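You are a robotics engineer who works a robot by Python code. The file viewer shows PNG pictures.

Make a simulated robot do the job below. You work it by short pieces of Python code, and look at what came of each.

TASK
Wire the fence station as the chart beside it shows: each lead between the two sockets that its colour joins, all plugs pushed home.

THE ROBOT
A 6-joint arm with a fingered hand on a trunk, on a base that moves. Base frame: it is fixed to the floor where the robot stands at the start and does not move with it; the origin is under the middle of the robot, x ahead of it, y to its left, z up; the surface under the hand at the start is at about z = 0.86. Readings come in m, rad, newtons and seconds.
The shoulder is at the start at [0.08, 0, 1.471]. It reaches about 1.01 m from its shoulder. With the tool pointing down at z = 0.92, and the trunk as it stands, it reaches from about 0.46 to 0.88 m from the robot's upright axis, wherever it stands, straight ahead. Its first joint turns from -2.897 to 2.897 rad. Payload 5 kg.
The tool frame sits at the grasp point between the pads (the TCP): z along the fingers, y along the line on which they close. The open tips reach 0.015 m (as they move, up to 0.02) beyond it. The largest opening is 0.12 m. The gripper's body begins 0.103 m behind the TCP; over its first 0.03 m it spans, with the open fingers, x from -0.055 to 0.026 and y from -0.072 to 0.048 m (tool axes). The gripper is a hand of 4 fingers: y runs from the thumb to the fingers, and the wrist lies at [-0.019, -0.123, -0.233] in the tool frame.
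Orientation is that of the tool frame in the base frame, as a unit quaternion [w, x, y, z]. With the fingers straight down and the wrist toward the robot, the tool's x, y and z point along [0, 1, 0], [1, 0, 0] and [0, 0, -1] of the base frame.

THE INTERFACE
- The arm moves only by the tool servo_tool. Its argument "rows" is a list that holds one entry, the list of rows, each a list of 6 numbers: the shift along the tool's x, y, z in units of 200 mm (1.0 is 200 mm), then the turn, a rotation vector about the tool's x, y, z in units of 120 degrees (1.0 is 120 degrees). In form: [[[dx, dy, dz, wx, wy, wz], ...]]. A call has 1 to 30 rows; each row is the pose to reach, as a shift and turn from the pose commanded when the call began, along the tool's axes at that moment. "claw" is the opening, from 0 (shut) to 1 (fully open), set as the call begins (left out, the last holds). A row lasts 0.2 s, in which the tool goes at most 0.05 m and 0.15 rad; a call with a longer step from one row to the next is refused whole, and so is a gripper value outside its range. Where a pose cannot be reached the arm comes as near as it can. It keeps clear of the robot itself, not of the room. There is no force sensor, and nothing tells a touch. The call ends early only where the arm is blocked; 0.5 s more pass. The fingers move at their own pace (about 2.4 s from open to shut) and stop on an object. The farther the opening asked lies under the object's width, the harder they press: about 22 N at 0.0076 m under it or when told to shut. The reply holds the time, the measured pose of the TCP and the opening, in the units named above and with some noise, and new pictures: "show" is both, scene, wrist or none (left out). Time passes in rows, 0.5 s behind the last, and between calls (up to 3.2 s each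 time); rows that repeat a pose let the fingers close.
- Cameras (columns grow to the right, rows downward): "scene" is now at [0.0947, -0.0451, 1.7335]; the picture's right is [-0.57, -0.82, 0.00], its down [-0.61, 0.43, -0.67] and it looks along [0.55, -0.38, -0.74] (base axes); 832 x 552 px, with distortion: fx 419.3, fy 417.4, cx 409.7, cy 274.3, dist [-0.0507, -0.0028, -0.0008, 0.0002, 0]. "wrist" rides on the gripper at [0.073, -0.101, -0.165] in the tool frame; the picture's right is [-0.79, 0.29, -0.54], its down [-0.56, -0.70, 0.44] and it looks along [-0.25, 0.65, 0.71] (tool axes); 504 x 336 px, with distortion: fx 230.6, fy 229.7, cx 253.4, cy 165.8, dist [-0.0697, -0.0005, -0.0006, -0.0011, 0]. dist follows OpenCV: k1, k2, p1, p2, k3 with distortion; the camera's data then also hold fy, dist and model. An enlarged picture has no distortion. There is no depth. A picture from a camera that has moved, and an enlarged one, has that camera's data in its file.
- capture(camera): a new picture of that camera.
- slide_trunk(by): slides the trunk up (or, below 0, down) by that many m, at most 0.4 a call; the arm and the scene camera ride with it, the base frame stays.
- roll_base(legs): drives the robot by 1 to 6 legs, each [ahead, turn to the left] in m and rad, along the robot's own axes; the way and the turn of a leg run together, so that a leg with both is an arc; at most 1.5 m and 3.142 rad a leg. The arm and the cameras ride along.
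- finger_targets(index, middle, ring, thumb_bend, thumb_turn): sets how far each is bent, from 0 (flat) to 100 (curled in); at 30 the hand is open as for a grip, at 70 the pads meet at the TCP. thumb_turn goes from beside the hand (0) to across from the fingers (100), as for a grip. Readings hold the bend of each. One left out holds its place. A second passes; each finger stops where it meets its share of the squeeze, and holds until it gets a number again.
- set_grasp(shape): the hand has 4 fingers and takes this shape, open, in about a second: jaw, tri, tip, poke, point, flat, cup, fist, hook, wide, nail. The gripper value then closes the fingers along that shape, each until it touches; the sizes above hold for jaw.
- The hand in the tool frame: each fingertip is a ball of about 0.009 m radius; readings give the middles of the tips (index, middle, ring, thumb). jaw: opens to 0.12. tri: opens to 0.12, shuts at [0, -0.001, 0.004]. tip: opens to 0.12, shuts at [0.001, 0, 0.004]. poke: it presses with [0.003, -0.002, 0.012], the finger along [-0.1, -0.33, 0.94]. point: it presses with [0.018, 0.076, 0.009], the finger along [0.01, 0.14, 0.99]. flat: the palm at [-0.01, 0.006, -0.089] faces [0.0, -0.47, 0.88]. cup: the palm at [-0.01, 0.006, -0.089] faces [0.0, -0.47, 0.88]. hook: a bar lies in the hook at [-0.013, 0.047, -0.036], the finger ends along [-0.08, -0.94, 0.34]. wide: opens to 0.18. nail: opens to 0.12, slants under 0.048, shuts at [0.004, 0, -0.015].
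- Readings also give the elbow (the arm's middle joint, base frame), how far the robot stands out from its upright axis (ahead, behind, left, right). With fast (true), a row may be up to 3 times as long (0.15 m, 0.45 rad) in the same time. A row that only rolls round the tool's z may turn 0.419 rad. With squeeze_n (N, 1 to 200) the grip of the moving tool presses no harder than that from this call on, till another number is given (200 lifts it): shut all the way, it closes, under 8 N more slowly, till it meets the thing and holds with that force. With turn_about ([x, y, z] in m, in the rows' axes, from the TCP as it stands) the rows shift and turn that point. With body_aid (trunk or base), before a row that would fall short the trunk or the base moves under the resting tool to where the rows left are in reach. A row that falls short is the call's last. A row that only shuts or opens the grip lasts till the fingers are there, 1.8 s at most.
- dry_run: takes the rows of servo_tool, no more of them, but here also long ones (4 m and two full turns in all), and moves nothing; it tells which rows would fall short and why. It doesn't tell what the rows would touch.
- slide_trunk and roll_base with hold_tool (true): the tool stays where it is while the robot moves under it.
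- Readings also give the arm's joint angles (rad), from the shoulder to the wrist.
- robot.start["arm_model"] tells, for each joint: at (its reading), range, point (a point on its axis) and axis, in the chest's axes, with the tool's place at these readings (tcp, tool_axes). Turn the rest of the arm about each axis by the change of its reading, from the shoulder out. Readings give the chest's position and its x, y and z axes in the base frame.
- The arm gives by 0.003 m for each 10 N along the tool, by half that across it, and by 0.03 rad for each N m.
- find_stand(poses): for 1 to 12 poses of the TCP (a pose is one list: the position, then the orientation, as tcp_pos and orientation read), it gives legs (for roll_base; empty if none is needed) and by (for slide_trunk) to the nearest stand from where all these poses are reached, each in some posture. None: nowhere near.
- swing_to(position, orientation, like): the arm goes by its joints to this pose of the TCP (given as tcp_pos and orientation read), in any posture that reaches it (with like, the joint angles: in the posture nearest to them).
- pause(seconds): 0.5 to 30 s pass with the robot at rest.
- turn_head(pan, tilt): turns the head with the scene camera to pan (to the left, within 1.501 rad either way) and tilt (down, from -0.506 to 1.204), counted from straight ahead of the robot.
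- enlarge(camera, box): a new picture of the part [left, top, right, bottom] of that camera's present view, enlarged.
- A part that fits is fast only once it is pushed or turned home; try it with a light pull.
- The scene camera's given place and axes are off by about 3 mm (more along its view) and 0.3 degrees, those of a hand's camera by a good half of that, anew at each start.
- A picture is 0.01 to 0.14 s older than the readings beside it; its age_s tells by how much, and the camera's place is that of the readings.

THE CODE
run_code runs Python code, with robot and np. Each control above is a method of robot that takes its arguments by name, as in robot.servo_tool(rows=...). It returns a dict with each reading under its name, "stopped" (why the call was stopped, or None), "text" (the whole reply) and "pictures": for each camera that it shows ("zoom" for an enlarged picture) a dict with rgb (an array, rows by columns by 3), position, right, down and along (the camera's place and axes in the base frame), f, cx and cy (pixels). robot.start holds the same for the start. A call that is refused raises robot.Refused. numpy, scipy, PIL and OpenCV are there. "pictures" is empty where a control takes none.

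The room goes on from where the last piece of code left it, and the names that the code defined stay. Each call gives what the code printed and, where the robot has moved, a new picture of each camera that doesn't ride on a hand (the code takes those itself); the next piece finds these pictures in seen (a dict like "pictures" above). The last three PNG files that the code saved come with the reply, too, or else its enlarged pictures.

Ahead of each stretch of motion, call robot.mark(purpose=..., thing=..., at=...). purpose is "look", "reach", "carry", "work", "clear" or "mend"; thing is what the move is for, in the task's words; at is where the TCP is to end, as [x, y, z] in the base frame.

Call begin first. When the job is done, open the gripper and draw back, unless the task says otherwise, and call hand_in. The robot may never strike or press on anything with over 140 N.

Request:
begin()

```text
The code runs in /workdir/runs/start0.
time: 0.0
tcp_pos: [0.567, -0.1342, 0.9775]
orientation: [0.0, 0.707, 0.707, 0.0]
opening: 0.1196
shape: jaw
bend: [30.0, 30.0, 30.0, 30.0, 97.0]
fingertips: [[0.0078, 0.0675, 0.0033], [-0.0143, 0.0684, 0.0053], [-0.0362, 0.069, -0.0009], [0.0003, -0.0691, 0.0025]]
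joint angles: [0.398, 0.113, 0.0, 1.993, 0.236, -1.501, -0.342]
elbow: [0.1553, -0.0327, 1.0723]
trunk travel left (down, up): [-0.75, 0.09]
robot x, y, heading: [0.0031, -0.0019, -0.002]
stands out: [0.66, 0.296, 0.338, 0.338]
chest position: [-0.0002, 0.0005, 1.4717]
chest axes: [[1.0, 0.0, -0.0001], [0.0, 1.0, 0.0], [0.0001, 0.0, 1.0]]
head pan, tilt: [-0.609, 0.84]
at 0 s; pictures: scene
```

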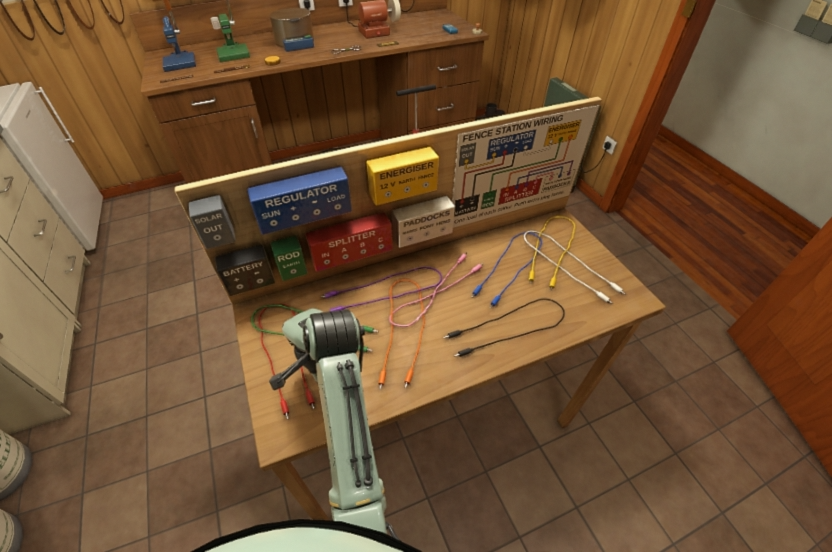

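```python
print(robot.start.keys())
print({k:v for k,v in robot.start.items() if k not in('pictures','text')})
p=robot.start['pictures']['scene']; print({k:v for k,v in p.items() if k!='rgb'})
from PIL import Image
def zoom(box,name,cam='scene'):
    r=robot.enlarge(camera=cam,box=box)
    z=r['pictures']['zoom']
    Image.fromarray(z['rgb']).save(name)
    return z
z1=zoom([445,90,615,235],'z1.png'); print({k:v for k,v in z1.items() if k!='rgb'}, z1['rgb'].shape)
z2=zoom([180,160,330,310],'z2.png')
z3=zoom([300,135,470,285],'z3.png')
```

```text
dict_keys(['stopped', 'text', 'time', 'tcp_pos', 'orientation', 'opening', 'shape', 'bend', 'fingertips', 'joint angles', 'elbow', 'trunk travel left (down, up)', 'robot x, y, heading', 'stands out', 'chest position', 'chest axes', 'head pan, tilt', 'pictures', 'arm_model'])
{'stopped': None, 'time': 0.0, 'tcp_pos': [0.567, -0.1342, 0.9775], 'orientation': [0.0, 0.707, 0.707, 0.0], 'opening': 0.1196, 'shape': 'jaw', 'bend': [30.0, 30.0, 30.0, 30.0, 97.0], 'fingertips': [[0.0078, 0.0675, 0.0033], [-0.0143, 0.0684, 0.0053], [-0.0362, 0.069, -0.0009], [0.0003, -0.0691, 0.0025]], 'joint angles': [0.398, 0.113, 0.0, 1.993, 0.236, -1.501, -0.342], 'elbow': [0.1553, -0.0327, 1.0723], 'trunk travel left (down, up)': [-0.75, 0.09], 'robot x, y, heading': [0.0031, -0.0019, -0.002], 'stands out': [0.66, 0.296, 0.338, 0.338], 'chest position': [-0.0002, 0.0005, 1.4717], 'chest axes': [[1.0, 0.0, -0.0001], [0.0, 1.0, 0.0], [0.0001, 0.0, 1.0]], 'head pan, tilt': [-0.609, 0.84], 'arm_model': {'at': [0.39863, 0.11257, 0.0, 1.99299, 0.23632, -1.50063, -0.34156], 'range': [[-2.86234, 2.86234], [-1.15192, 2.16421], [0.0, 0.0], [0.03491, 2.56563], [-2.86234, 2.86234], [-2.00713, 2.00713], [-3.00197, 3.00197]], 'point': [[0.0799, 0.0001, 0.1051], [0.0799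, 0.0001, 0.0001], [0.0926, -0.0053, -0.1213], [0.1575, -0.0326, -0.4001], [0.262, -0.0766, -0.378], [0.4452, -0.1538, -0.2602], [0.4873, -0.1538, -0.3161]], 'axis': [[0.0001, 0.0, -1.0], [-0.3882, -0.9216, 0.0], [0.0, 0.0, 0.0], [-0.3882, -0.9216, 0.0], [0.7929, -0.334, 0.5097], [-0.2675, -0.9423, -0.2014], [0.6018, -0.0001, -0.7986]], 'slides': [False, False, False, False, False, False, False], 'tcp': [0.5681, -0.1344, -0.4932], 'tool_axes': [[0.0, 1.0, -0.0002], [1.0, 0.0, 0.0], [0.0, -0.0002, -1.0]]}}
{'position': array([ 0.0947, -0.0451,  1.7335]), 'right': array([-0.5721, -0.8202,  0.    ]), 'down': array([-0.6101,  0.4255, -0.6684]), 'along': array([ 0.5482, -0.3824, -0.7438]), 'f': 419.3, 'cx': 409.7, 'cy': 274.3, 'fy': 417.4, 'dist': array([-0.0507, -0.0028, -0.0008,  0.0002,  0.    ]), 'model': 'radial', 'age_s': 0.048}
{'position': array([ 0.0947, -0.0451,  1.7335]), 'right': array([-0.5721, -0.8202,  0.    ]), 'down': array([-0.6101,  0.4255, -0.6684]), 'along': array([ 0.5482, -0.3824, -0.7438]), 'f': 1540.2, 'cx': -34.7, 'cy': 695.3, 'age_s': 0.048} (550, 832, 3)
at 0 s; pictures: z1.png, z2.png, z3.png
```

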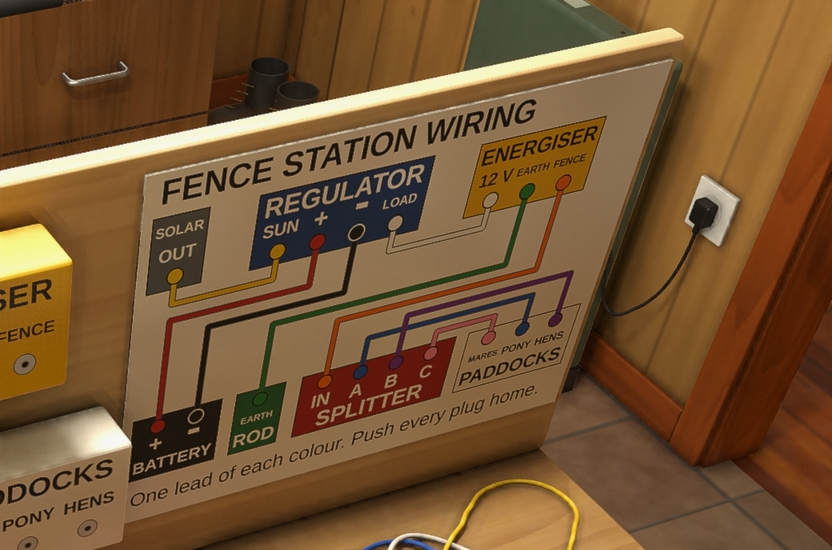

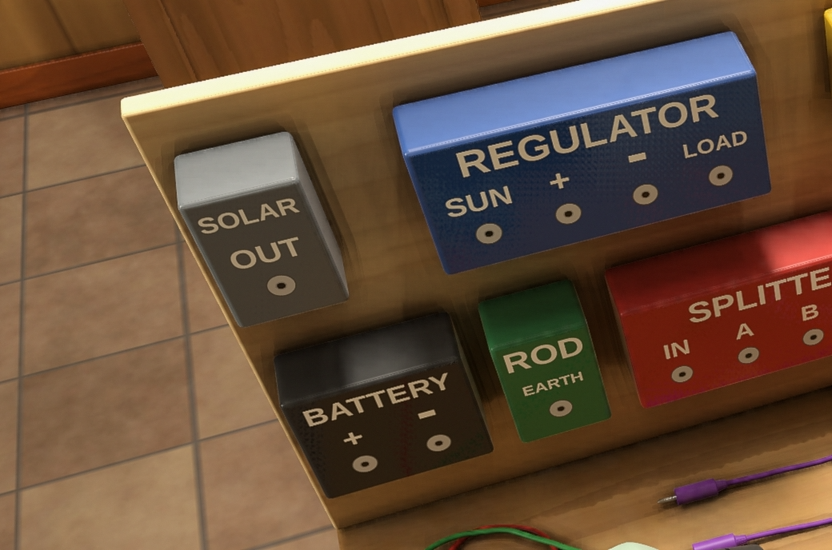

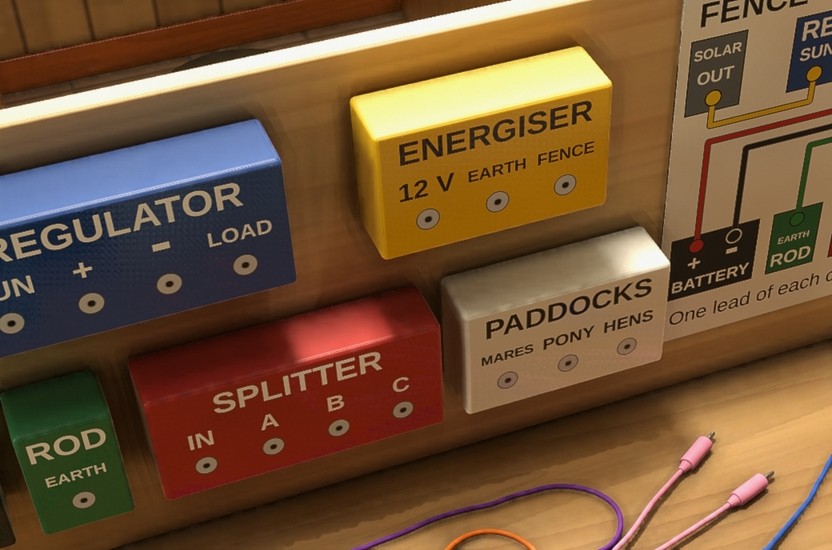

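```python
z4=zoom([235,255,445,435],'z4.png')
z5=zoom([430,205,650,375],'z5.png')
z6=zoom([495,140,585,215],'z6.png')
```

```text
at 0 s; pictures: z4.png, z5.png, z6.png
```

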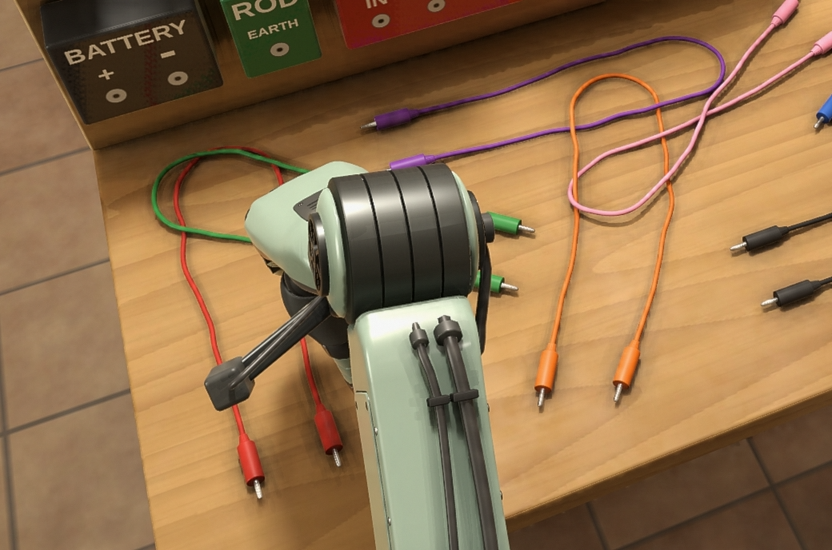

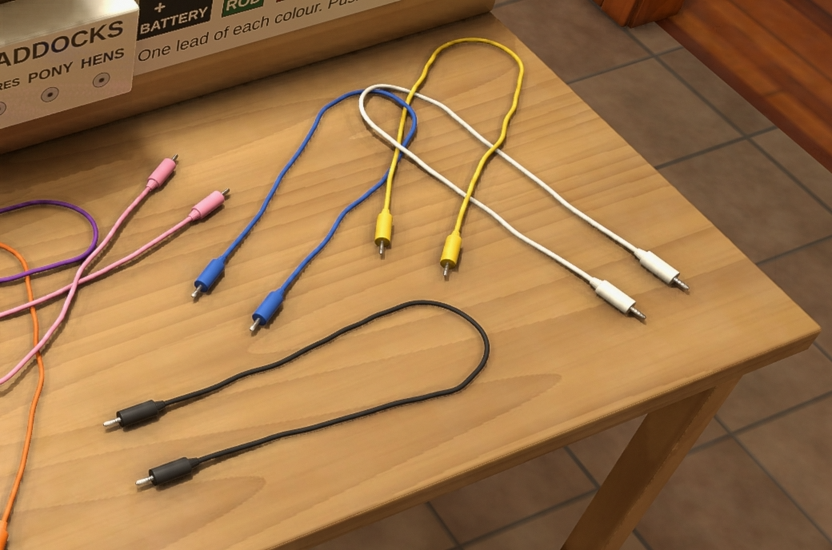

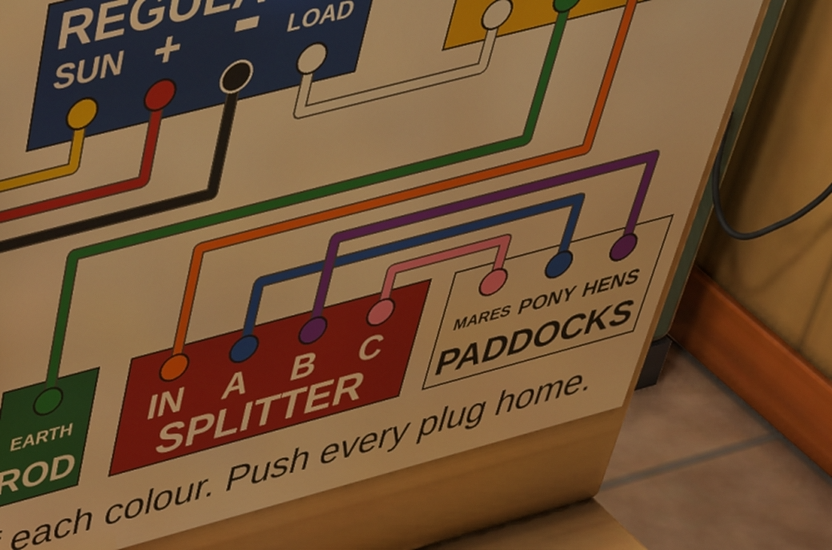

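```python
import cv2
from scipy.spatial.transform import Rotation as Rot
np.set_printoptions(precision=4,suppress=True,linewidth=160)
def ray(p,u,v):
    f=p['f']; fy=p.get('fy',f)
    if 'dist' in p and p['dist'] is not None:
        K=np.array([[f,0,p['cx']],[0,fy,p['cy']],[0,0,1.]])
        x,y=cv2.undistortPointsIter(np.array([[[u,v]]],float),K,np.array(p['dist'],float),None,None,(3,50,1e-9))[0,0]
    else:
        x,y=(u-p['cx'])/f,(v-p['cy'])/fy
    d=np.array(p['along'])+x*np.array(p['right'])+y*np.array(p['down'])
    return np.array(p['position'],float),d/np.linalg.norm(d)
def onz(p,u,v,z):
    o,d=ray(p,u,v); return o+d*(z-o[2])/d[2]
def onplane(p,u,v,n,c):
    o,d=ray(p,u,v); return o+d*(c-np.dot(n,o))/np.dot(n,d)
def proj(p,X):
    X=np.array(X,float)-p['position']
    x,y,z=X@p['right'],X@p['down'],X@p['along']
    x/=z;y/=z
    if 'dist' in p and p['dist'] is not None:
        k1,k2,p1,p2,k3=p['dist'];r2=x*x+y*y;s=1+k1*r2+k2*r2*r2+k3*r2**3
        x,y=x*s+2*p1*x*y+p2*(r2+2*x*x),y*s+p1*(r2+2*y*y)+2*p2*x*y
    return np.array([p['cx']+p['f']*x,p['cy']+p.get('fy',p['f'])*y])
S0=robot.start['pictures']['scene']
for n,(u,v) in dict(FL=(260,467),FR=(665,307)).items(): print(n,onz(S0,u,v,.86))
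print('board base L',onz(z2,338,528,.86),'R',onz(z1,541,449,.86), onz(z5,492,14,.86),onz(z4,93,149,.86))
print('table FR',onz(z5,821,329,.86))
for n,z,pts in [('red',z4,[(260,499),(244,437),(339,467),(321,405)]),('orange',z4,[(540,406),(551,345),(616,405),(634,343)]),('green',z4,[(536,232),(519,290)]),('purple',z4,[(361,127),(420,114)]),
  ('black',z5,[(104,426),(165,405),(136,485),(198,461)]),('blue',z5,[(193,299),(222,260),(251,333),(281,291)]),('yellow',z5,[(381,257),(386,210),(446,278),(457,233)]),('white',z5,[(645,319),(594,281),(688,290),(640,253)]),('pink',z5,[(177,156),(151,185),(229,191),(192,217)])]:
    P=[onz(z,*q,.867) for q in pts]; print(n,[x[:2] for x in P],np.linalg.norm(P[0]-P[1]))
r=robot.capture(camera='wrist'); w0=r['pictures']['wrist']; Image.fromarray(w0['rgb']).resize((1008,672),Image.LANCZOS).save('w.png'); print({k:v for k,v in w0.items() if k!='rgb'}); print(r['text'])
```

```text
FL [0.4818 0.0511 0.86  ]
FR [ 0.2522 -0.9848  0.86  ]
board base L [ 0.9197 -0.0469  0.86  ] R [ 0.6871 -1.0833  0.86  ] [ 0.684  -1.0811  0.86  ] [ 0.9201 -0.0464  0.86  ]
table FR [ 0.2516 -0.9868  0.86  ]
red [array([ 0.5392, -0.0377]), array([ 0.589 , -0.0471]), array([ 0.5286, -0.0939]), array([ 0.5799, -0.1043])] 0.050747604882950346
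orange [array([ 0.486 , -0.2375]), array([ 0.524 , -0.2715]), array([ 0.4543, -0.2843]), array([ 0.4888, -0.3249])] 0.05096359596960181
green [array([ 0.6189, -0.3173]), array([ 0.5798, -0.2768])] 0.056300560442941204
purple [array([ 0.8019, -0.2493]), array([ 0.7852, -0.2993])] 0.05273074380285333
black [array([ 0.5128, -0.4384]), array([ 0.5009, -0.4896]), array([ 0.4581, -0.4259]), array([ 0.4474, -0.4775])] 0.05256215263172295
blue [array([ 0.5694, -0.577 ]), array([ 0.5878, -0.6254]), array([ 0.515 , -0.5927]), array([ 0.5336, -0.6433])] 0.05179390552635381
yellow [array([ 0.5121, -0.7398]), array([ 0.5485, -0.7836]), array([ 0.464 , -0.7679]), array([ 0.4937, -0.8145])] 0.056888918417322853
white [array([ 0.3396, -0.8695]), array([ 0.39  , -0.8682]), array([ 0.3384, -0.9251]), array([ 0.3875, -0.9263])] 0.050425075953284465
pink [array([ 0.7065, -0.6751]), array([ 0.6916, -0.6319]), array([ 0.6457, -0.6848]), array([ 0.6406, -0.6368])] 0.04564210767974825
{'position': array([ 0.4684, -0.0621,  1.1429]), 'right': array([ 0.2885, -0.7888,  0.5429]), 'down': array([-0.6992, -0.5608, -0.4434]), 'along': array([ 0.6542, -0.2516, -0.7132]), 'f': 230.6, 'cx': 253.4, 'cy': 165.8, 'fy': 229.7, 'dist': array([-0.0697, -0.0005, -0.0006, -0.0011,  0.    ]), 'model': 'radial', 'age_s': 0.04}
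taken
at 0 s; pictures: w.png
```

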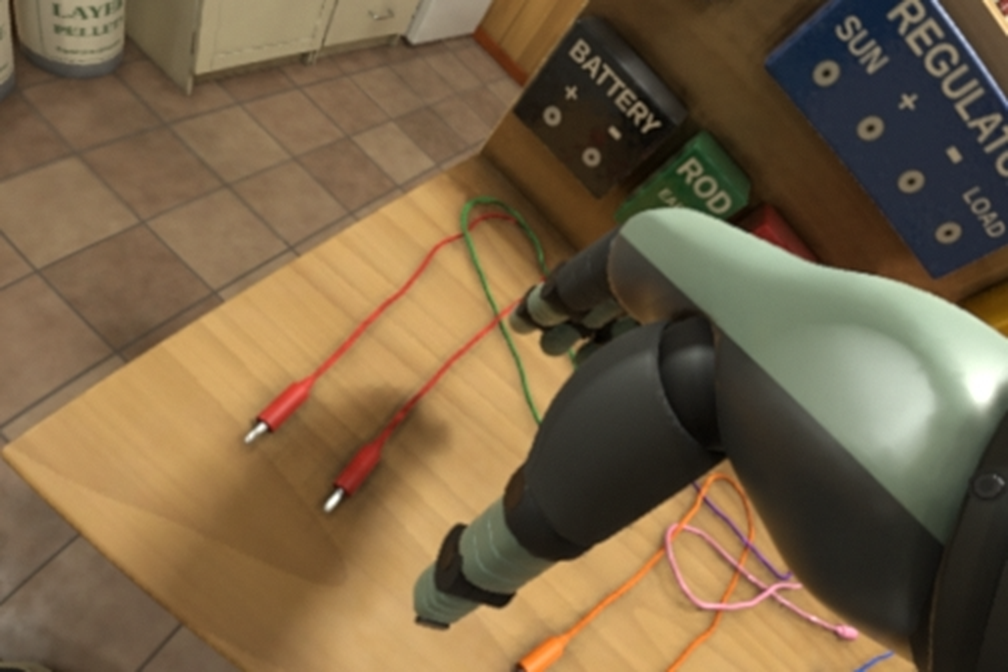

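```python
wz1=zoom([240,0,400,110],'wz1.png','wrist')
wz2=zoom([370,0,504,140],'wz2.png','wrist')
wz3=zoom([100,170,230,270],'wz3.png','wrist')
print(wz1['f'],wz2['f'],wz3['f'],wz1['rgb'].shape)
```

```text
617.2 432.1 721.9 (332, 504, 3)
at 0 s; pictures: wz1.png, wz2.png, wz3.png
```

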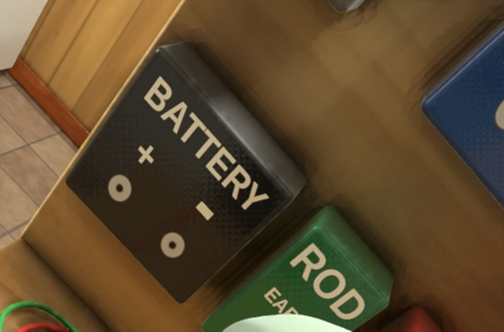

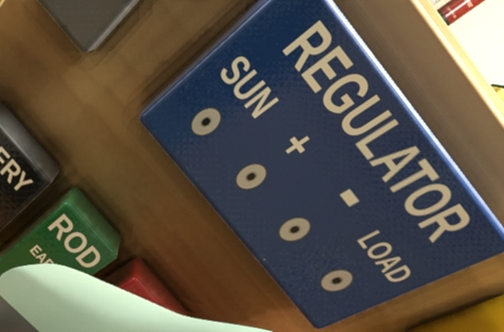

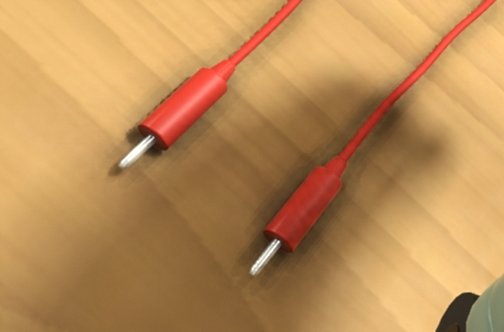

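```python
def Z(box,cam='scene'):
    return robot.enlarge(camera=cam,box=[float(b) for b in box])['pictures']['zoom']
def tri(rays):
    A=np.zeros((3,3));b=np.zeros(3)
    for o,d in rays:
        M=np.eye(3)-np.outer(d,d);A+=M;b+=M@o
    X=np.linalg.solve(A,b)
    return X,[np.linalg.norm(np.cross(X-o,d)) for o,d in rays]
def ring_center(p,u,v,R):
    # fit ellipse to outer ring edge: find by gradient along radial lines
    im=cv2.GaussianBlur(p['rgb'].astype(np.float32),(0,0),0.8)
    from scipy.ndimage import map_coordinates
    c=np.array([u,v],float)
    for it in range(3):
        pts=[]
        for a in np.linspace(0,2*np.pi,48,endpoint=False):
            rr=np.linspace(0.55*R,1.45*R,60)
            xs=c[0]+rr*np.cos(a);ys=c[1]+rr*np.sin(a)
            prof=np.stack([map_coordinates(im[...,k],[ys,xs],order=1) for k in range(3)],1)
            g=np.linalg.norm(np.gradient(prof,axis=0),axis=1)
            i=np.argmax(g); w=g[max(i-5,0):i+6]**3; r_=(rr[max(i-5,0):i+6]*w).sum()/w.sum()
            pts.append([c[0]+r_*np.cos(a),c[1]+r_*np.sin(a)])
        pts=np.array(pts,np.float32)
        e=cv2.fitEllipse(pts); c=np.array(e[0])
    return c,e
sc_px={'OUT':(z2,281,285),'SUN':(z2,489,233),'R+':(z2,568,213),'R-':(z2,645,194),'LOAD':(z2,720,175),'B+':(z2,365,464),'B-':(z2,439,442),'ROD':(z2,561,408),
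'IN':(z3,206,465),'A':(z3,274,446),'B':(z3,339,427),'C':(z3,403,410),'12V':(z3,428,218),'EARTH':(z3,497,201),'FENCE':(z3,565,184),'MARES':(z3,507,380),'PONY':(z3,568,363),'HENS':(z3,627,346)}
sc_ray={}
for k,(p,u,v) in sc_px.items():
    c,e=ring_center(p,u,v,11.5 if p is z2 else 10); sc_ray[k]=ray(p,*c); print(k,c,np.round(e[1],1))
w_px={'B+':(wz1,120,188,13),'B-':(wz1,173,245,12),'SUN':(wz2,206,121,14),'R+':(wz2,251,176,13),'R-':(wz2,294,229,13),'LOAD':(wz2,336,280,13)}
for k,(p,u,v,R) in w_px.items():
    c,e=ring_center(p,u,v,R); print(k,c,np.round(e[1],1),tri([sc_ray[k],ray(p,*c)]))
print(tri([ray(z4,260,499),ray(wz3,120,167)]),tri([ray(z4,339,467),ray(wz3,252,275)]))
print(tri([ray(z2,338,528),ray(wz1,22,238)]))
print(tri([ray(S0,260,467),ray(w0,1,226)]))
```

```text
OUT [280.8073 284.9951] [19.8 28.1]
SUN [488.521  233.0529] [19.8 25.8]
R+ [567.9704 213.2003] [19.7 25.2]
R- [644.9639 193.937 ] [19.3 25. ]
LOAD [720.2137 175.121 ] [19.1 24. ]
B+ [364.5221 463.4113] [16.2 24.8]
B- [438.3803 442.4749] [16.1 24.1]
ROD [560.436  407.9137] [15.6 22.6]
IN [205.9986 464.7964] [15.4 21.7]
A [273.1122 445.8394] [15.1 21.6]
B [338.4654 427.3915] [14.9 21.4]
C [402.5855 409.2479] [14.4 20.9]
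12V [427.6311 218.6322] [17.2 22.5]
EARTH [497.1418 201.1906] [16.8 22.7]
FENCE [564.6793 184.2622] [16.2 22.3]
MARES [507.1669 379.5931] [16.1 23.1]
PONY [567.5782 362.5526] [15.7 23.1]
HENS [626.4077 345.8785] [15.2 22.6]
B+ [119.2835 187.647 ] [22.8 26.6] (array([ 0.8561, -0.0828,  0.9726]), [np.float64(0.003434325830111892), np.float64(0.003434325830111902)])
B- [172.1778 244.5924] [23.4 24.9] (array([ 0.8435, -0.1292,  0.9741]), [np.float64(0.003028939943052001), np.float64(0.0030289399430521832)])
SUN [205.5055 121.2068] [22.7 31.8] (array([ 0.8318, -0.1999,  1.1312]), [np.float64(0.0027508218418864504), np.float64(0.0027508218418864014)])
R+ [250.7515 176.0907] [21.8 31.4] (array([ 0.8211, -0.2467,  1.1312]), [np.float64(0.0023813884678713796), np.float64(0.0023813884678713032)])
R- [294.1699 228.9229] [20.9 31.5] (array([ 0.8108, -0.2933,  1.1311]), [np.float64(0.0020385654817848434), np.float64(0.002038565481784676)])
LOAD [336.3289 280.1006] [19.6 31.7] (array([ 0.8005, -0.3402,  1.131 ]), [np.float64(0.001711295459651105), np.float64(0.0017112954596510998)])
(array([ 0.5517, -0.0407,  0.8408]), [np.float64(0.0033716272433996814), np.float64(0.0033716272433996814)]) (array([ 0.5325, -0.0983,  0.8629]), [np.float64(0.004428668713266216), np.float64(0.004428668713266273)])
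(array([ 0.9164, -0.0507,  0.8638]), [np.float64(0.0038668789555441462), np.float64(0.003866878955544145)])
(array([0.4887, 0.051 , 0.8402]), [np.float64(0.0028819012438239776), np.float64(0.002881901243823967)])
at 0 s; pictures: none, as the robot has not moved
```

```python
import time
AM=robot.start['arm_model']
q0=np.array(AM['at']);PT=np.array(AM['point']);AX=np.array(AM['axis']);RG=np.array(AM['range'])
print(AM['tool_axes'])
T0=np.eye(4);T0[:3,:3]=Rot.from_matrix(np.array(AM['tool_axes']).T).as_matrix();T0[:3,3]=AM['tcp']
JI=[0,1,3,4,5,6]
def fk(q,full=False):
    T=np.eye(4);pts=[];axs=[]
    for i in JI:
        a=AX[i]/np.linalg.norm(AX[i])
        pts.append(T[:3,:3]@PT[i]+T[:3,3]);axs.append(T[:3,:3]@a)
        R=Rot.from_rotvec(a*(q[i]-q0[i])).as_matrix()
        M=np.eye(4);M[:3,:3]=R;M[:3,3]=PT[i]-R@PT[i];T=T@M
    T=T@T0
    return (T,np.array(pts),np.array(axs)) if full else T
def ik(Tc,q,iters=60,lim=True):
    q=np.array(q,float)
    for it in range(iters):
        T,pts,axs=fk(q,True)
        e=np.r_[Tc[:3,3]-T[:3,3],0.3*Rot.from_matrix(Tc[:3,:3]@T[:3,:3].T).as_rotvec()]
        if np.linalg.norm(e)<1e-4: break
        J=np.vstack([np.cross(axs,T[:3,3]-pts).T,0.3*axs.T])
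        dq=J.T@np.linalg.solve(J@J.T+1e-4*np.eye(6),e)
        m=np.abs(dq).max()
        if m>0.4:dq*=0.4/m
        q[JI]+=dq
        if lim:q=np.clip(q,RG[:,0],RG[:,1])
    return q,np.linalg.norm(e)
a=zoom([495,210,590,275],'a.png'); b=zoom([375,255,470,335],'b.png'); c=zoom([240,290,320,350],'c.png')
print(onplane(z2,122,100,np.array([.975,-.222,0]),np.dot([.975,-.222],[.92,-.047])))
```

```text
[[0.0, 1.0, -0.0002], [1.0, 0.0, 0.0], [0.0, -0.0002, -1.0]]
[ 0.9195 -0.0491  1.2392]
at 0 s; pictures: a.png, b.png, c.png
```

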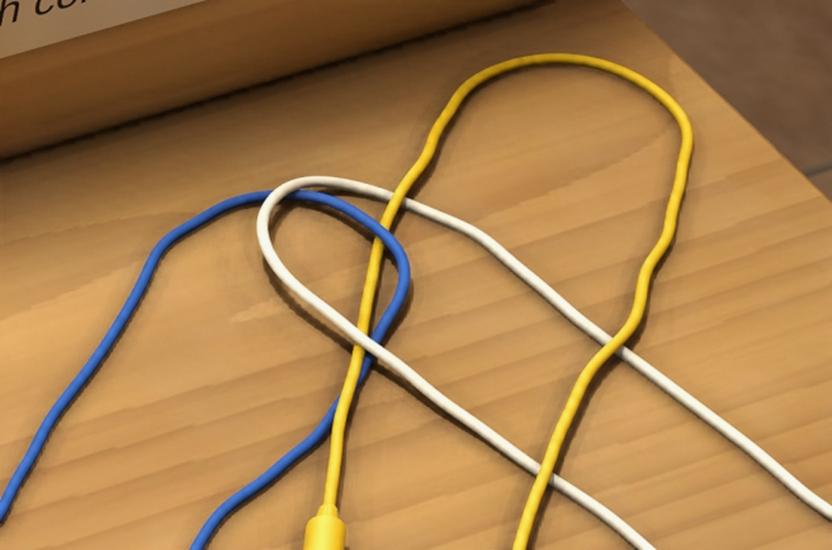

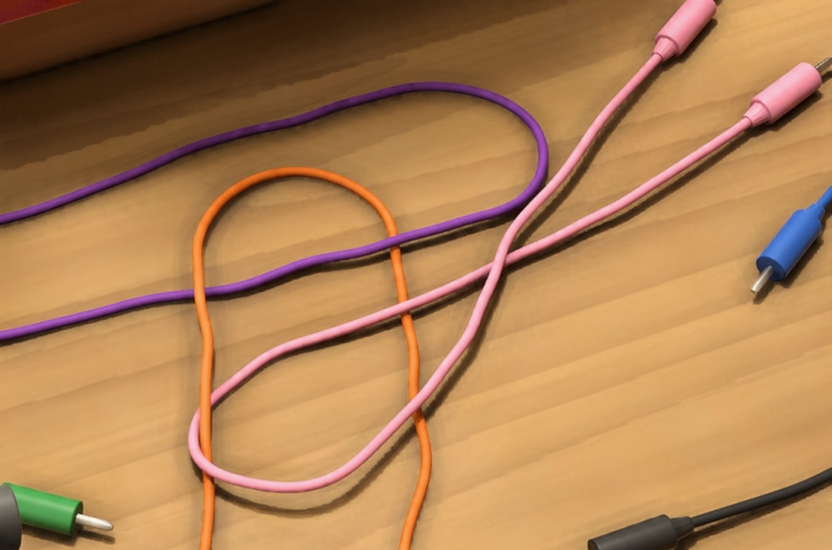

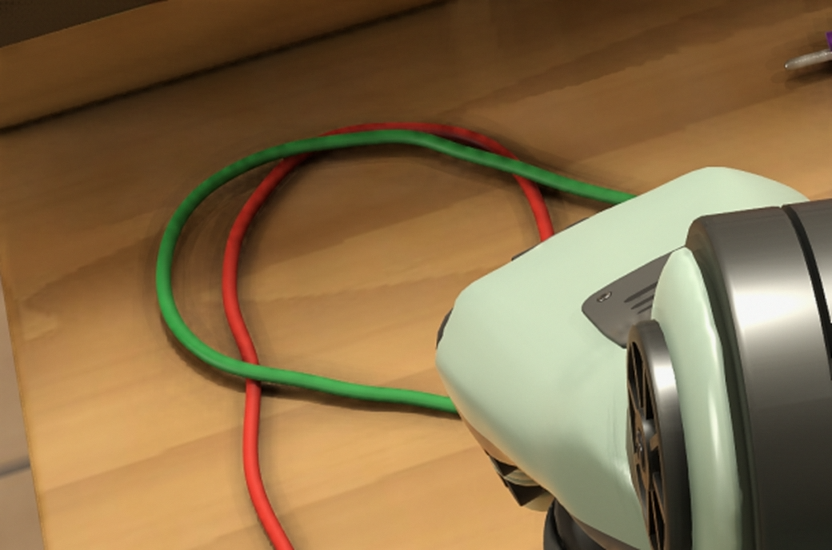

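```python
UP=np.array([0,0,1.])
def gripR(p,th,roll=0.):
    # p pin direction (unit), th angle of pin from tool x toward tool z (deg), roll about p (deg, + = hand to the right)
    p=np.array(p,float);p/=np.linalg.norm(p)
    dn=-UP+p*p[2];dn/=np.linalg.norm(dn)
    left=np.cross(p,dn)
    w=np.cos(np.radians(roll))*dn+np.sin(np.radians(roll))*left
    t=np.radians(th)
    z=np.sin(t)*p+abs(np.cos(t))*w
    x=np.cos(t)*p-np.sign(np.cos(t))*np.sin(t)*w
    return np.column_stack([x,np.cross(z,x),z])
def mkT(R,p):
    T=np.eye(4);T[:3,:3]=R;T[:3,3]=p;return T
def margin(q): return np.min(np.minimum(q-RG[:,0],RG[:,1]-q)[JI])
rng=np.random.default_rng(0)
def ik_all(Tc,n=14):
    sols=[]
    az=-np.arctan2(Tc[1,3],Tc[0,3]-0.08)
    for i in range(n):
        q=np.array([az+rng.normal()*.3,rng.uniform(0,1),0,rng.uniform(1,2.3),rng.uniform(-2.5,2.5),rng.uniform(-1.8,1.8),rng.uniform(-2.8,2.8)])
        q,e=ik(Tc,q,40)
        if e<5e-4 and not any(np.abs(q-s).max()<.05 for s in sols):sols.append(q)
    return sols
t=time.time()
for th in (35,130):
  for r_,hz in ((0.55,-0.6),(0.7,-0.6),(0.55,-0.69),(0.7,-0.69)):
    print('th',th,'r',r_,'z',hz)
    for hd in range(-150,181,30):
        p=[np.cos(np.radians(hd)),np.sin(np.radians(hd)),0]
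        s=ik_all(mkT(gripR(p,th),[r_,0,hz]),8)
        print('  ',hd,[np.round(x[JI],2).tolist() for x in s if x[5]<0])
print(time.time()-t)
```

```text
th 35 r 0.55 z -0.6
   -150 []
   -120 []
   -90 []
   -60 []
   -30 [[-0.42, 0.15, 1.46, -0.84, -1.82, 2.6]]
   0 [[-0.37, -0.09, 1.74, -0.83, -1.41, 2.18]]
   30 [[-0.11, -0.24, 1.88, -0.49, -0.91, 1.53]]
   60 [[0.23, -0.21, 1.85, 0.36, -0.85, 0.38]]
   90 [[0.41, -0.01, 1.65, 0.77, -1.24, -0.3]]
   120 [[0.41, 0.25, 1.33, 0.86, -1.59, -0.71]]
   150 [[0.32, 0.52, 0.9, 0.77, -1.81, -1.12]]
   180 []
th 35 r 0.7 z -0.6
   -150 []
   -120 []
   -90 []
   -60 []
   -30 [[-0.32, 0.57, 0.81, -0.84, -1.59, 2.69]]
   0 [[-0.26, 0.27, 1.3, -0.82, -1.28, 2.16]]
   30 [[-0.07, 0.12, 1.5, -0.46, -0.88, 1.49]]
   60 [[0.15, 0.16, 1.45, 0.3, -0.8, 0.46]]
   90 [[0.29, 0.36, 1.16, 0.77, -1.08, -0.3]]
   120 [[0.31, 0.8, 0.39, 0.91, -1.26, -0.96]]
   150 []
   180 []
th 35 r 0.55 z -0.69
   -150 []
   -120 []
   -90 []
   -60 [[-0.36, 0.56, 0.54, -0.59, -1.74, -3.0]]
   -30 [[-0.42, 0.2, 1.12, -0.81, -1.63, 2.81]]
   0 [[-0.37, -0.05, 1.44, -0.88, -1.23, 2.39]]
   30 [[-0.11, -0.21, 1.58, -0.62, -0.68, 1.72]]
   60 [[0.23, -0.17, 1.55, 0.48, -0.61, 0.22]]
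   90 [[0.41, 0.03, 1.34, 0.86, -1.06, -0.52]]
   120 [[0.41, 0.32, 0.96, 0.88, -1.39, -0.94]]
   150 []
   180 []
th 35 r 0.7 z -0.69
   -150 []
   -120 []
   -90 []
   -60 []
   -30 []
   0 [[-0.26, 0.35, 0.92, -0.92, -1.07, 2.42]]
   30 [[-0.07, 0.17, 1.16, -0.62, -0.63, 1.7]]
   60 [[0.15, 0.21, 1.11, 0.43, -0.53, 0.3]]
   90 [[0.29, 0.47, 0.71, 0.95, -0.85, -0.62]]
   120 []
   150 []
   180 []
th 130 r 0.55 z -0.6
   -150 [[-0.33, 0.61, 0.7, -0.85, -1.92, 1.03]]
   -120 [[-0.43, 0.29, 1.23, -1.02, -1.69, 0.6]]
   -90 [[-0.45, 0.01, 1.59, -1.0, -1.3, 0.27]]
   -60 [[-0.29, -0.21, 1.81, -0.7, -0.77, -0.25]]
   -30 [[0.09, -0.28, 1.86, 0.5, -0.64, -1.7]]
   0 [[0.38, -0.13, 1.73, 0.98, -1.24, -2.42]]
   30 [[0.45, 0.13, 1.45, 1.02, -1.73, -2.76]]
   60 []
   90 []
   120 []
   150 []
   180 []
th 130 r 0.7 z -0.6
   -150 []
   -120 []
   -90 [[-0.32, 0.39, 1.08, -1.02, -1.13, 0.32]]
   -60 [[-0.19, 0.15, 1.42, -0.64, -0.69, -0.34]]
   -30 [[0.06, 0.09, 1.5, 0.46, -0.63, -1.65]]
   0 [[0.26, 0.23, 1.31, 0.98, -1.11, -2.41]]
   30 [[0.34, 0.55, 0.81, 1.03, -1.52, -2.89]]
   60 []
   90 []
   120 []
   150 []
   180 []
th 130 r 0.55 z -0.69
   -150 []
   -120 [[-0.43, 0.39, 0.79, -1.01, -1.52, 0.89]]
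   -90 [[-0.45, 0.06, 1.26, -1.09, -1.16, 0.52]]
   -60 [[-0.29, -0.17, 1.5, -0.94, -0.59, 0.06]]
   -30 [[0.09, -0.23, 1.55, 0.76, -0.43, -2.0]]
   0 [[0.38, -0.08, 1.42, 1.08, -1.1, -2.67]]
   30 []
   60 [[0.39, 0.64, 0.34, 0.76, -1.71, 2.77]]
   90 []
   120 []
   150 []
   180 []
th 130 r 0.7 z -0.69
   -150 []
   -120 []
   -90 [[-0.32, 0.55, 0.52, -1.24, -0.95, 0.74]]
   -60 [[-0.19, 0.21, 1.06, -0.96, -0.48, 0.04]]
   -30 [[0.06, 0.15, 1.15, 0.76, -0.39, -1.99]]
   0 [[0.26, 0.32, 0.91, 1.14, -0.95, -2.73]]
   30 []
   60 []
   90 []
   120 []
   150 []
   180 []
13.026424407958984
at 0 s; pictures: none, as the robot has not moved
```

```python
robot.mark(purpose='reach',thing='plug of a lead (shape the hand for a fingertip pinch)',at=[0.567,-0.134,0.978])
r=robot.set_grasp(shape='tip'); print(r['text'])
w=robot.capture(camera='wrist')['pictures']['wrist']; Image.fromarray(w['rgb']).resize((1008,672),Image.LANCZOS).save('w.png')
print(r.keys())
```

```text
time: 0.9
tcp_pos: [0.5669, -0.1342, 0.9776]
orientation: [0.0, 0.707, 0.707, 0.0]
opening: 0.116
shape: tip
bend: [32.0, 90.0, 94.0, 30.0, 97.0]
fingertips: [[-0.0002, 0.0641, 0.005], [-0.0119, -0.0032, -0.0507], [-0.0332, -0.0079, -0.0626], [0.0007, -0.0697, 0.0019]]
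joint angles: [0.398, 0.112, 0.0, 1.993, 0.236, -1.501, -0.34]
elbow: [0.1553, -0.0327, 1.0723]
trunk travel left (down, up): [-0.75, 0.09]
robot x, y, heading: [0.0031, -0.0019, -0.002]
stands out: [0.644, 0.296, 0.338, 0.338]
chest position: [-0.0003, 0.0005, 1.4717]
chest axes: [[1.0, 0.0, 0.0], [0.0, 1.0, 0.0], [0.0, 0.0, 1.0]]
head pan, tilt: [-0.609, 0.84]
dict_keys(['stopped', 'text', 'time', 'tcp_pos', 'orientation', 'opening', 'shape', 'bend', 'fingertips', 'joint angles', 'elbow', 'trunk travel left (down, up)', 'robot x, y, heading', 'stands out', 'chest position', 'chest axes', 'head pan, tilt', 'pictures'])
at 1 s; pictures: scene, w.png
```

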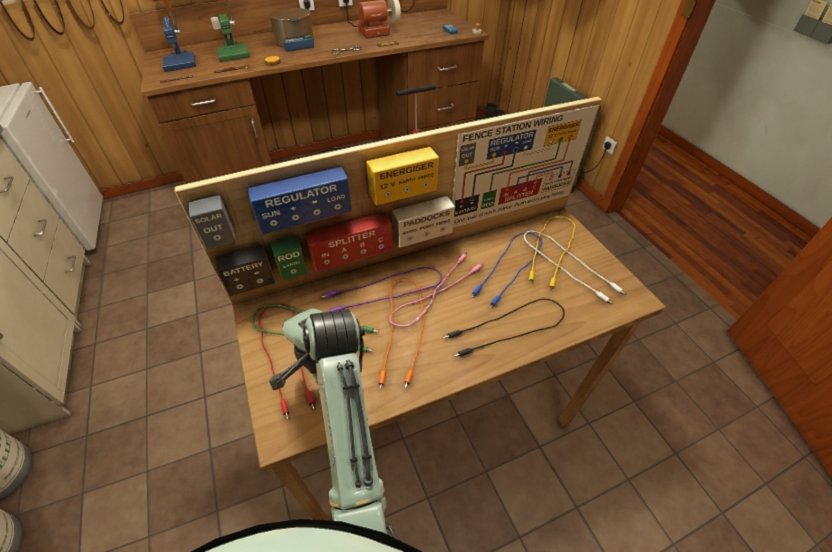

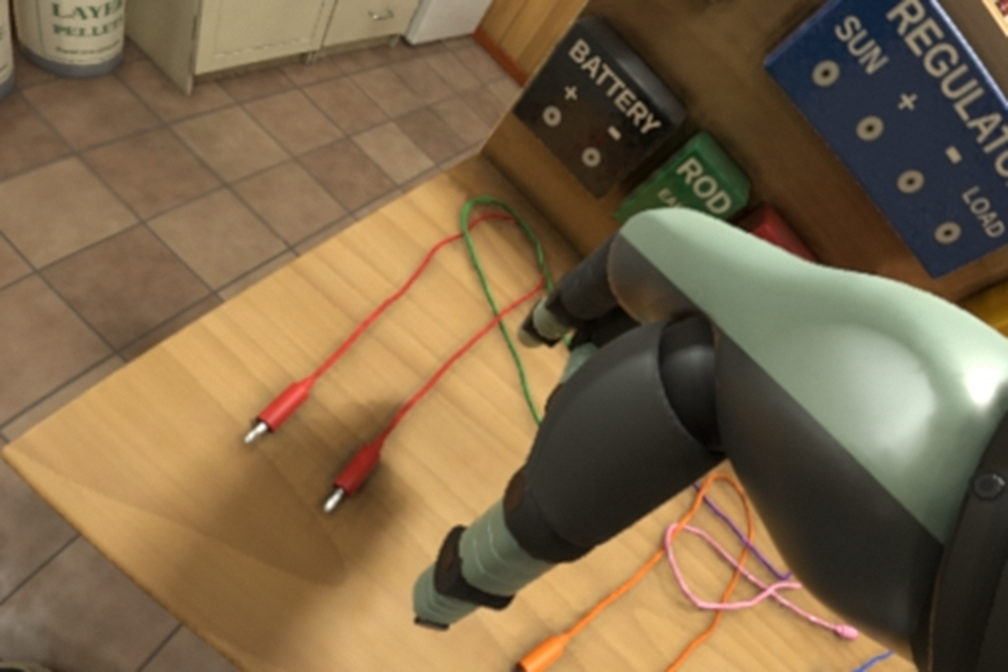

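```python
O=np.array([0.9199,-0.0467,0]); es=np.array([0.6855-0.9199,-1.0822+0.0467,0]); print(np.linalg.norm(es)); es/=np.linalg.norm(es)
N=np.array([-es[1],es[0],0]); ed=-N; print(es,N)
def W(s,d,z): return O+s*es+d*ed+z*UP
def SD(X): X=np.array(X)-O; return np.array([X@es,X@ed,X[2]])
def projN(p,X):
    X=X-p['position']; x,y,z=X@p['right'],X@p['down'],X@p['along']
    x=x/z;y=y/z
    if p.get('dist') is not None:
        k1,k2,p1,p2,k3=p['dist'];r2=x*x+y*y;s=1+k1*r2+k2*r2*r2+k3*r2**3
        x,y=x*s+2*p1*x*y+p2*(r2+2*x*x),y*s+p1*(r2+2*y*y)+2*p2*x*y
    return p['cx']+p['f']*x,p['cy']+p.get('fy',p['f'])*y,z
def topview(name='top.png',s0=-0.05,s1=1.1,d0=-0.02,d1=0.5,res=0.00075,z=0.865,tile=0.3):
    S=robot.capture(camera='scene')['pictures']['scene']
    ss=np.arange(s0,s1,res);dd=np.arange(d0,d1,res)
    G=O+ss[None,:,None]*es+dd[:,None,None]*ed+z*UP
    u,v,zz=projN(S,G)
    out=cv2.remap(S['rgb'],u.astype(np.float32),v.astype(np.float32),cv2.INTER_CUBIC)
    n=int(tile/res)
    for i in range(0,len(dd),n):
        for j in range(0,len(ss),n):
            uu,vv=u[i:i+n,j:j+n],v[i:i+n,j:j+n]
            box=[max(uu.min()-3,0),max(vv.min()-3,0),min(uu.max()+3,831),min(vv.max()+3,551)]
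            if box[2]-box[0]<8 or box[3]-box[1]<8: continue
            zp=Z(box);a,b,_=projN(zp,G[i:i+n,j:j+n])
            t=cv2.remap(zp['rgb'],a.astype(np.float32),b.astype(np.float32),cv2.INTER_AREA)
            m=(a>=0)&(b>=0)&(a<zp['rgb'].shape[1]-1)&(b<zp['rgb'].shape[0]-1)
            out[i:i+n,j:j+n][m]=t[m]
    out=out.copy()
    for s in np.arange(np.ceil(s0*10)/10,s1,0.1):
        x=int((s-s0)/res);cv2.putText(out,'%.1f'%s,(x-12,12),0,0.45,(255,255,255),1)
        for d in np.arange(np.ceil(d0*10)/10,d1,0.1):
            y=int((d-d0)/res);cv2.drawMarker(out,(x,y),(255,255,255),0,7,1)
            cv2.putText(out,'%.1f'%d,(0,y+4),0,0.45,(255,255,255),1)
    Image.fromarray(out).save(name);return out
_=topview()
for k,(o,d) in sc_ray.items():
    t=(0.04-SD(o)[1])/(d@ed); print(k,SD(o+t*d))
print(SD([0,0,0]),SD([0.4818,0.0511,0]),SD([.2522,-.9848,0]))
print(SD([0.8561,-0.0828,0.9726]),SD([0.8318,-0.1999,1.1312]),SD([0.8005,-0.3402,1.131]))
```

```text
1.0616984553064022
[-0.2208 -0.9753  0.    ] [ 0.9753 -0.2208  0.    ]
OUT [0.0434 0.04   1.1219]
SUN [0.166  0.04   1.1224]
R+ [0.2152 0.04   1.1225]
R- [0.2641 0.04   1.1227]
LOAD [0.3131 0.04   1.1229]
B+ [0.0432 0.04   0.9578]
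B- [0.0924 0.04   0.958 ]
ROD [0.1763 0.04   0.9585]
IN [0.2632 0.04   0.9589]
A [0.3123 0.04   0.9591]
B [0.3611 0.04   0.9593]
C [0.4102 0.04   0.9595]
12V [0.4364 0.04   1.1234]
EARTH [0.4853 0.04   1.1236]
FENCE [0.534  0.04   1.1238]
MARES [0.4925 0.04   0.96  ]
PONY [0.5415 0.04   0.9602]
HENS [0.5902 0.04   0.9605]
[0.1575 0.9075 0.    ] [0.0013 0.4489 0.    ] [1.0624 0.4441 0.    ]
[0.0493 0.0543 0.9726] [0.1689 0.0521 1.1312] [0.3126 0.0517 1.131 ]
at 1 s; pictures: top.png
```

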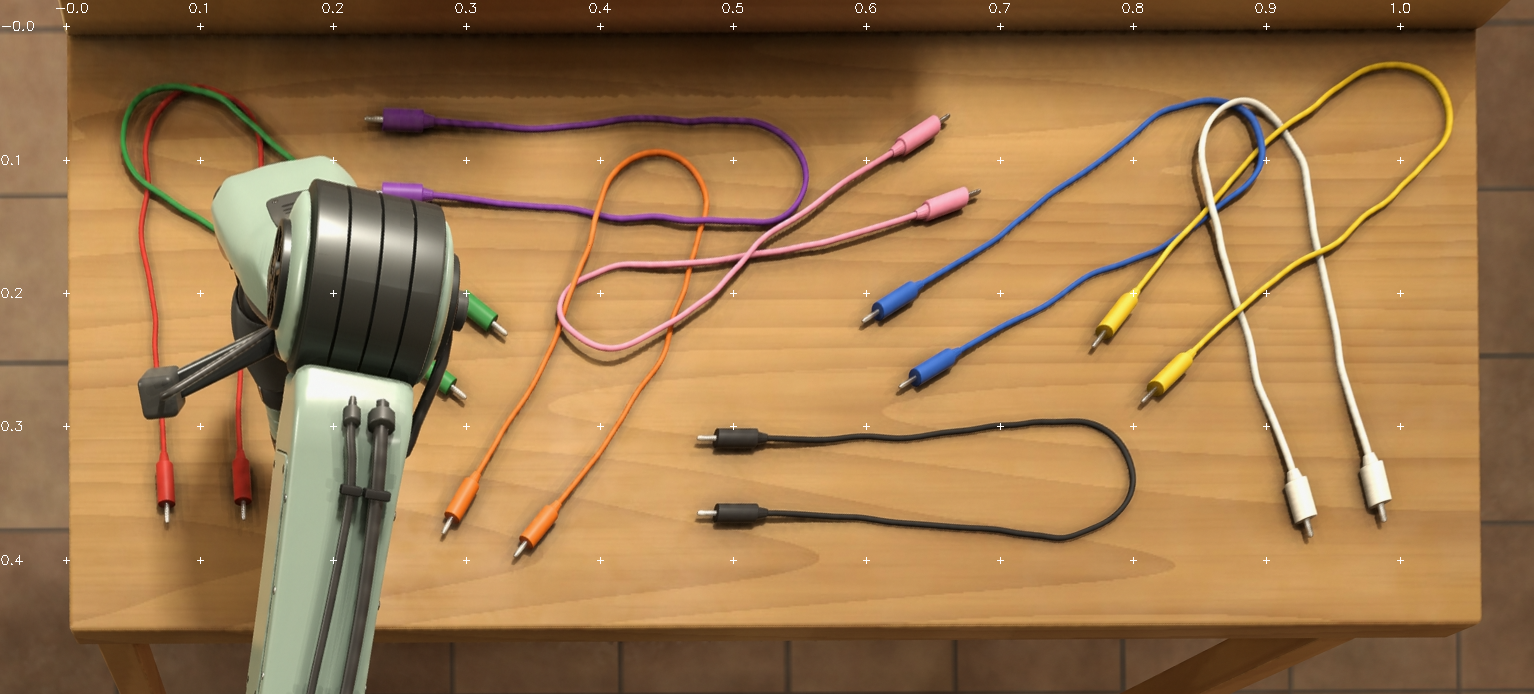

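```python
def hdir(h): return np.cos(np.radians(h))*N-np.sin(np.radians(h))*es
def chestT(x,y,hd,z): return mkT(Rot.from_euler('z',hd).as_matrix(),[x,y,z])
HES=np.arctan2(es[1],es[0])
def side_stand(s_sh,d=0.82,z=1.4717):
    c=W(s_sh-0.08,d,0); return chestT(c[0],c[1],HES,z)
def ik_nat(Tw,C):
    Tc=np.linalg.inv(C)@Tw
    wr=Tc[:3,:3]@[-0.019,-0.123,-0.233]+Tc[:3,3]
    az=-np.arctan2(wr[1],wr[0]-0.08)
    best=None
    for q7 in (-2.2,0,2.2):
        q,e=ik(Tc,[az,0.3,0,1.4,0,-1.2,q7],40)
        if e<5e-4 and q[5]<0:
            if best is None or margin(q)>margin(best): best=q
    return best
def qual(q):
    if q is None: return -1
    return min(margin(q),q[3]-0.3)
plugs=dict(R1=(.075,.345,180,30),G1=(.31,.215,-125,135),G2=(.28,.265,-125,135),O1=(.295,.353,150,30),V2=(.252,.125,90,30),P1=(.64,.08,-55,130),P2=(.658,.133,-70,135),K1=(.503,.31,90,30),B1=(.62,.208,123,30),Y2=(.826,.262,137,30),W1=(.924,.352,-163,135))
SS=np.arange(0.0,1.21,0.1)
for zc in (1.47,1.37):
    print('chest',zc,'   ',SS)
    for k,(s,d,h,th) in plugs.items():
        T=mkT(gripR(hdir(h),th),W(s,d,.872))
        print(k,np.round([qual(ik_nat(T,side_stand(x,0.82,zc))) for x in SS],2))
    for th,ro in ((30,0),(30,45),(135,0),(135,-45)):
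      for z in (.97,1.13):
        T=mkT(gripR(N,th,ro),W(0.4,.06,z))
        print('sock .4',th,ro,z,np.round([qual(ik_nat(T,side_stand(x,0.82,zc))) for x in SS],2))
print('door',SD(onz(S0,728,330,0)),SD(onz(S0,831,470,0)),'leg',SD(onz(S0,563,425,0)),'cab',SD(onz(S0,70,412,0)),SD(onz(S0,30,490,0)))
```

```text
chest 1.47     [0.  0.1 0.2 0.3 0.4 0.5 0.6 0.7 0.8 0.9 1.  1.1 1.2]
R1 [-1.    0.14  0.2   0.28 -1.   -1.   -1.   -1.   -1.   -1.   -1.   -1.   -1.  ]
G1 [ 0.34  0.44  0.39  0.1  -1.   -1.   -1.   -1.   -1.   -1.   -1.   -1.   -1.  ]
G2 [ 0.72  0.63  0.49  0.4  -1.   -1.   -1.   -1.   -1.   -1.   -1.   -1.   -1.  ]
O1 [-1.   -1.    0.16  0.2   0.3   0.44  0.59  0.65  0.27 -1.   -1.   -1.   -1.  ]
V2 [-1.   -1.    0.43  0.6   0.64  0.57  0.34 -1.   -1.   -1.   -1.   -1.   -1.  ]
P1 [-1.   -1.   -1.    0.1   0.51  0.66  0.68  0.6   0.37 -1.   -1.   -1.   -1.  ]
P2 [-1.   -1.   -1.    0.52  0.75  0.85  0.85  0.77  0.57 -0.   -1.   -1.   -1.  ]
K1 [-1.   -1.    0.57  0.62  0.69  0.8   0.9   0.91  0.89  0.69  0.54  0.41 -1.  ]
B1 [-1.   -1.   -1.   -1.   -1.   -1.    0.3   0.52  0.58  0.52  0.3  -1.   -1.  ]
Y2 [-1.   -1.   -1.   -1.   -1.   -1.   -1.   -1.    0.37  0.51  0.62  0.6   0.42]
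W1 [-1.   -1.   -1.   -1.   -1.   -1.    0.37  0.26  0.12  0.04 -0.09 -1.   -1.  ]
sock .4 30 0 0.97 [-0.09  0.48  0.63  0.66  0.58  0.35 -1.   -1.   -1.   -1.   -1.   -1.   -1.  ]
sock .4 30 0 1.13 [ 0.65  0.66  0.55  0.45  0.39  0.35  0.36 -1.   -1.   -1.   -1.   -1.   -1.  ]
sock .4 30 45 0.97 [-1.   -1.    0.4   0.64  0.69  0.7   0.64  0.39 -1.   -1.   -1.   -1.   -1.  ]
sock .4 30 45 1.13 [-1.    0.42  0.39  0.33  0.3   0.31  0.35  0.44  0.41 -1.   -1.   -1.   -1.  ]
sock .4 135 0 0.97 [-1.   -1.   -1.    0.45  0.66  0.73  0.7   0.57  0.22 -1.   -1.   -1.   -1.  ]
sock .4 135 0 1.13 [-1.   -1.    0.5   0.52  0.57  0.65  0.74  0.86  0.74  0.33 -1.   -1.   -1.  ]
sock .4 135 -45 0.97 [-1.    0.42  0.61  0.79  0.82  0.74  0.54 -1.   -1.   -1.   -1.   -1.   -1.  ]
sock .4 135 -45 1.13 [ 0.37  0.53  0.5   0.47  0.47  0.5   0.56  0.59 -1.   -1.   -1.   -1.   -1.  ]
chest 1.37     [0.  0.1 0.2 0.3 0.4 0.5 0.6 0.7 0.8 0.9 1.  1.1 1.2]
R1 [-1.   -1.   -1.    0.06  0.22  0.17 -1.   -1.   -1.   -1.   -1.   -1.   -1.  ]
G1 [ 0.7   0.55  0.42  0.32  0.28 -1.   -1.   -1.   -1.   -1.   -1.   -1.   -1.  ]
G2 [ 0.61  0.46  0.32  0.21  0.15 -1.   -1.   -1.   -1.   -1.   -1.   -1.   -1.  ]
O1 [-1.   -1.   -1.   -1.    0.11  0.24  0.38  0.54  0.72  0.21 -1.   -1.   -1.  ]
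V2 [-1.    0.59  0.79  0.84  0.91  0.91  0.77  0.48 -1.   -1.   -1.   -1.   -1.  ]
P1 [-1.   -1.    0.26  0.69  0.9   1.    1.02  0.96  0.81  0.52 -1.   -1.   -1.  ]
P2 [-1.   -1.    0.6   0.89  1.06  1.11  1.04  0.97  0.86  0.66 -1.   -1.   -1.  ]
K1 [-1.    0.4   0.41  0.42  0.48  0.57  0.64  0.65  0.74  0.69  0.54  0.42  0.06]
B1 [-1.   -1.   -1.   -1.   -1.    0.4   0.42  0.49  0.59  0.72  0.74  0.46 -1.  ]
Y2 [-1.   -1.   -1.   -1.   -1.   -1.   -1.    0.2   0.22  0.29  0.4   0.53  0.68]
W1 [-1.   -1.   -1.   -1.   -1.    0.4   0.22  0.06 -1.   -1.   -1.   -1.   -1.  ]
sock .4 30 0 0.97 [ 0.52  0.77  0.66  0.56  0.49  0.45  0.33 -1.   -1.   -1.   -1.   -1.   -1.  ]
sock .4 30 0 1.13 [ 0.64  0.49  0.38  0.3   0.24  0.21  0.22 -1.   -1.   -1.   -1.   -1.   -1.  ]
sock .4 30 45 0.97 [-1.    0.27  0.52  0.46  0.43  0.44  0.49  0.57  0.26 -1.   -1.   -1.   -1.  ]
sock .4 30 45 1.13 [-1.    0.36  0.22  0.15  0.12  0.13  0.17  0.26  0.42 -1.   -1.   -1.   -1.  ]
sock .4 135 0 0.97 [-1.   -1.    0.45  0.61  0.67  0.76  0.86  0.84  0.62  0.03 -1.   -1.   -1.  ]
sock .4 135 0 1.13 [-1.    0.18  0.38  0.39  0.43  0.49  0.57  0.68  0.82  0.5  -1.   -1.   -1.  ]
sock .4 135 -45 0.97 [ 0.31  0.5   0.63  0.61  0.61  0.63  0.69  0.47 -1.   -1.   -1.   -1.   -1.  ]
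sock .4 135 -45 1.13 [ 0.43  0.38  0.31  0.28  0.28  0.31  0.38  0.49 -0.09 -1.   -1.   -1.   -1.  ]
door [2.1295 0.3332 0.    ] [ 1.9696  1.0358 -0.    ] leg [1.0445 0.4077 0.    ] cab [-0.9418 -0.4398  0.    ] [-1.0711 -0.1311 -0.    ]
at 1 s; pictures: none, as the robot has not moved
```

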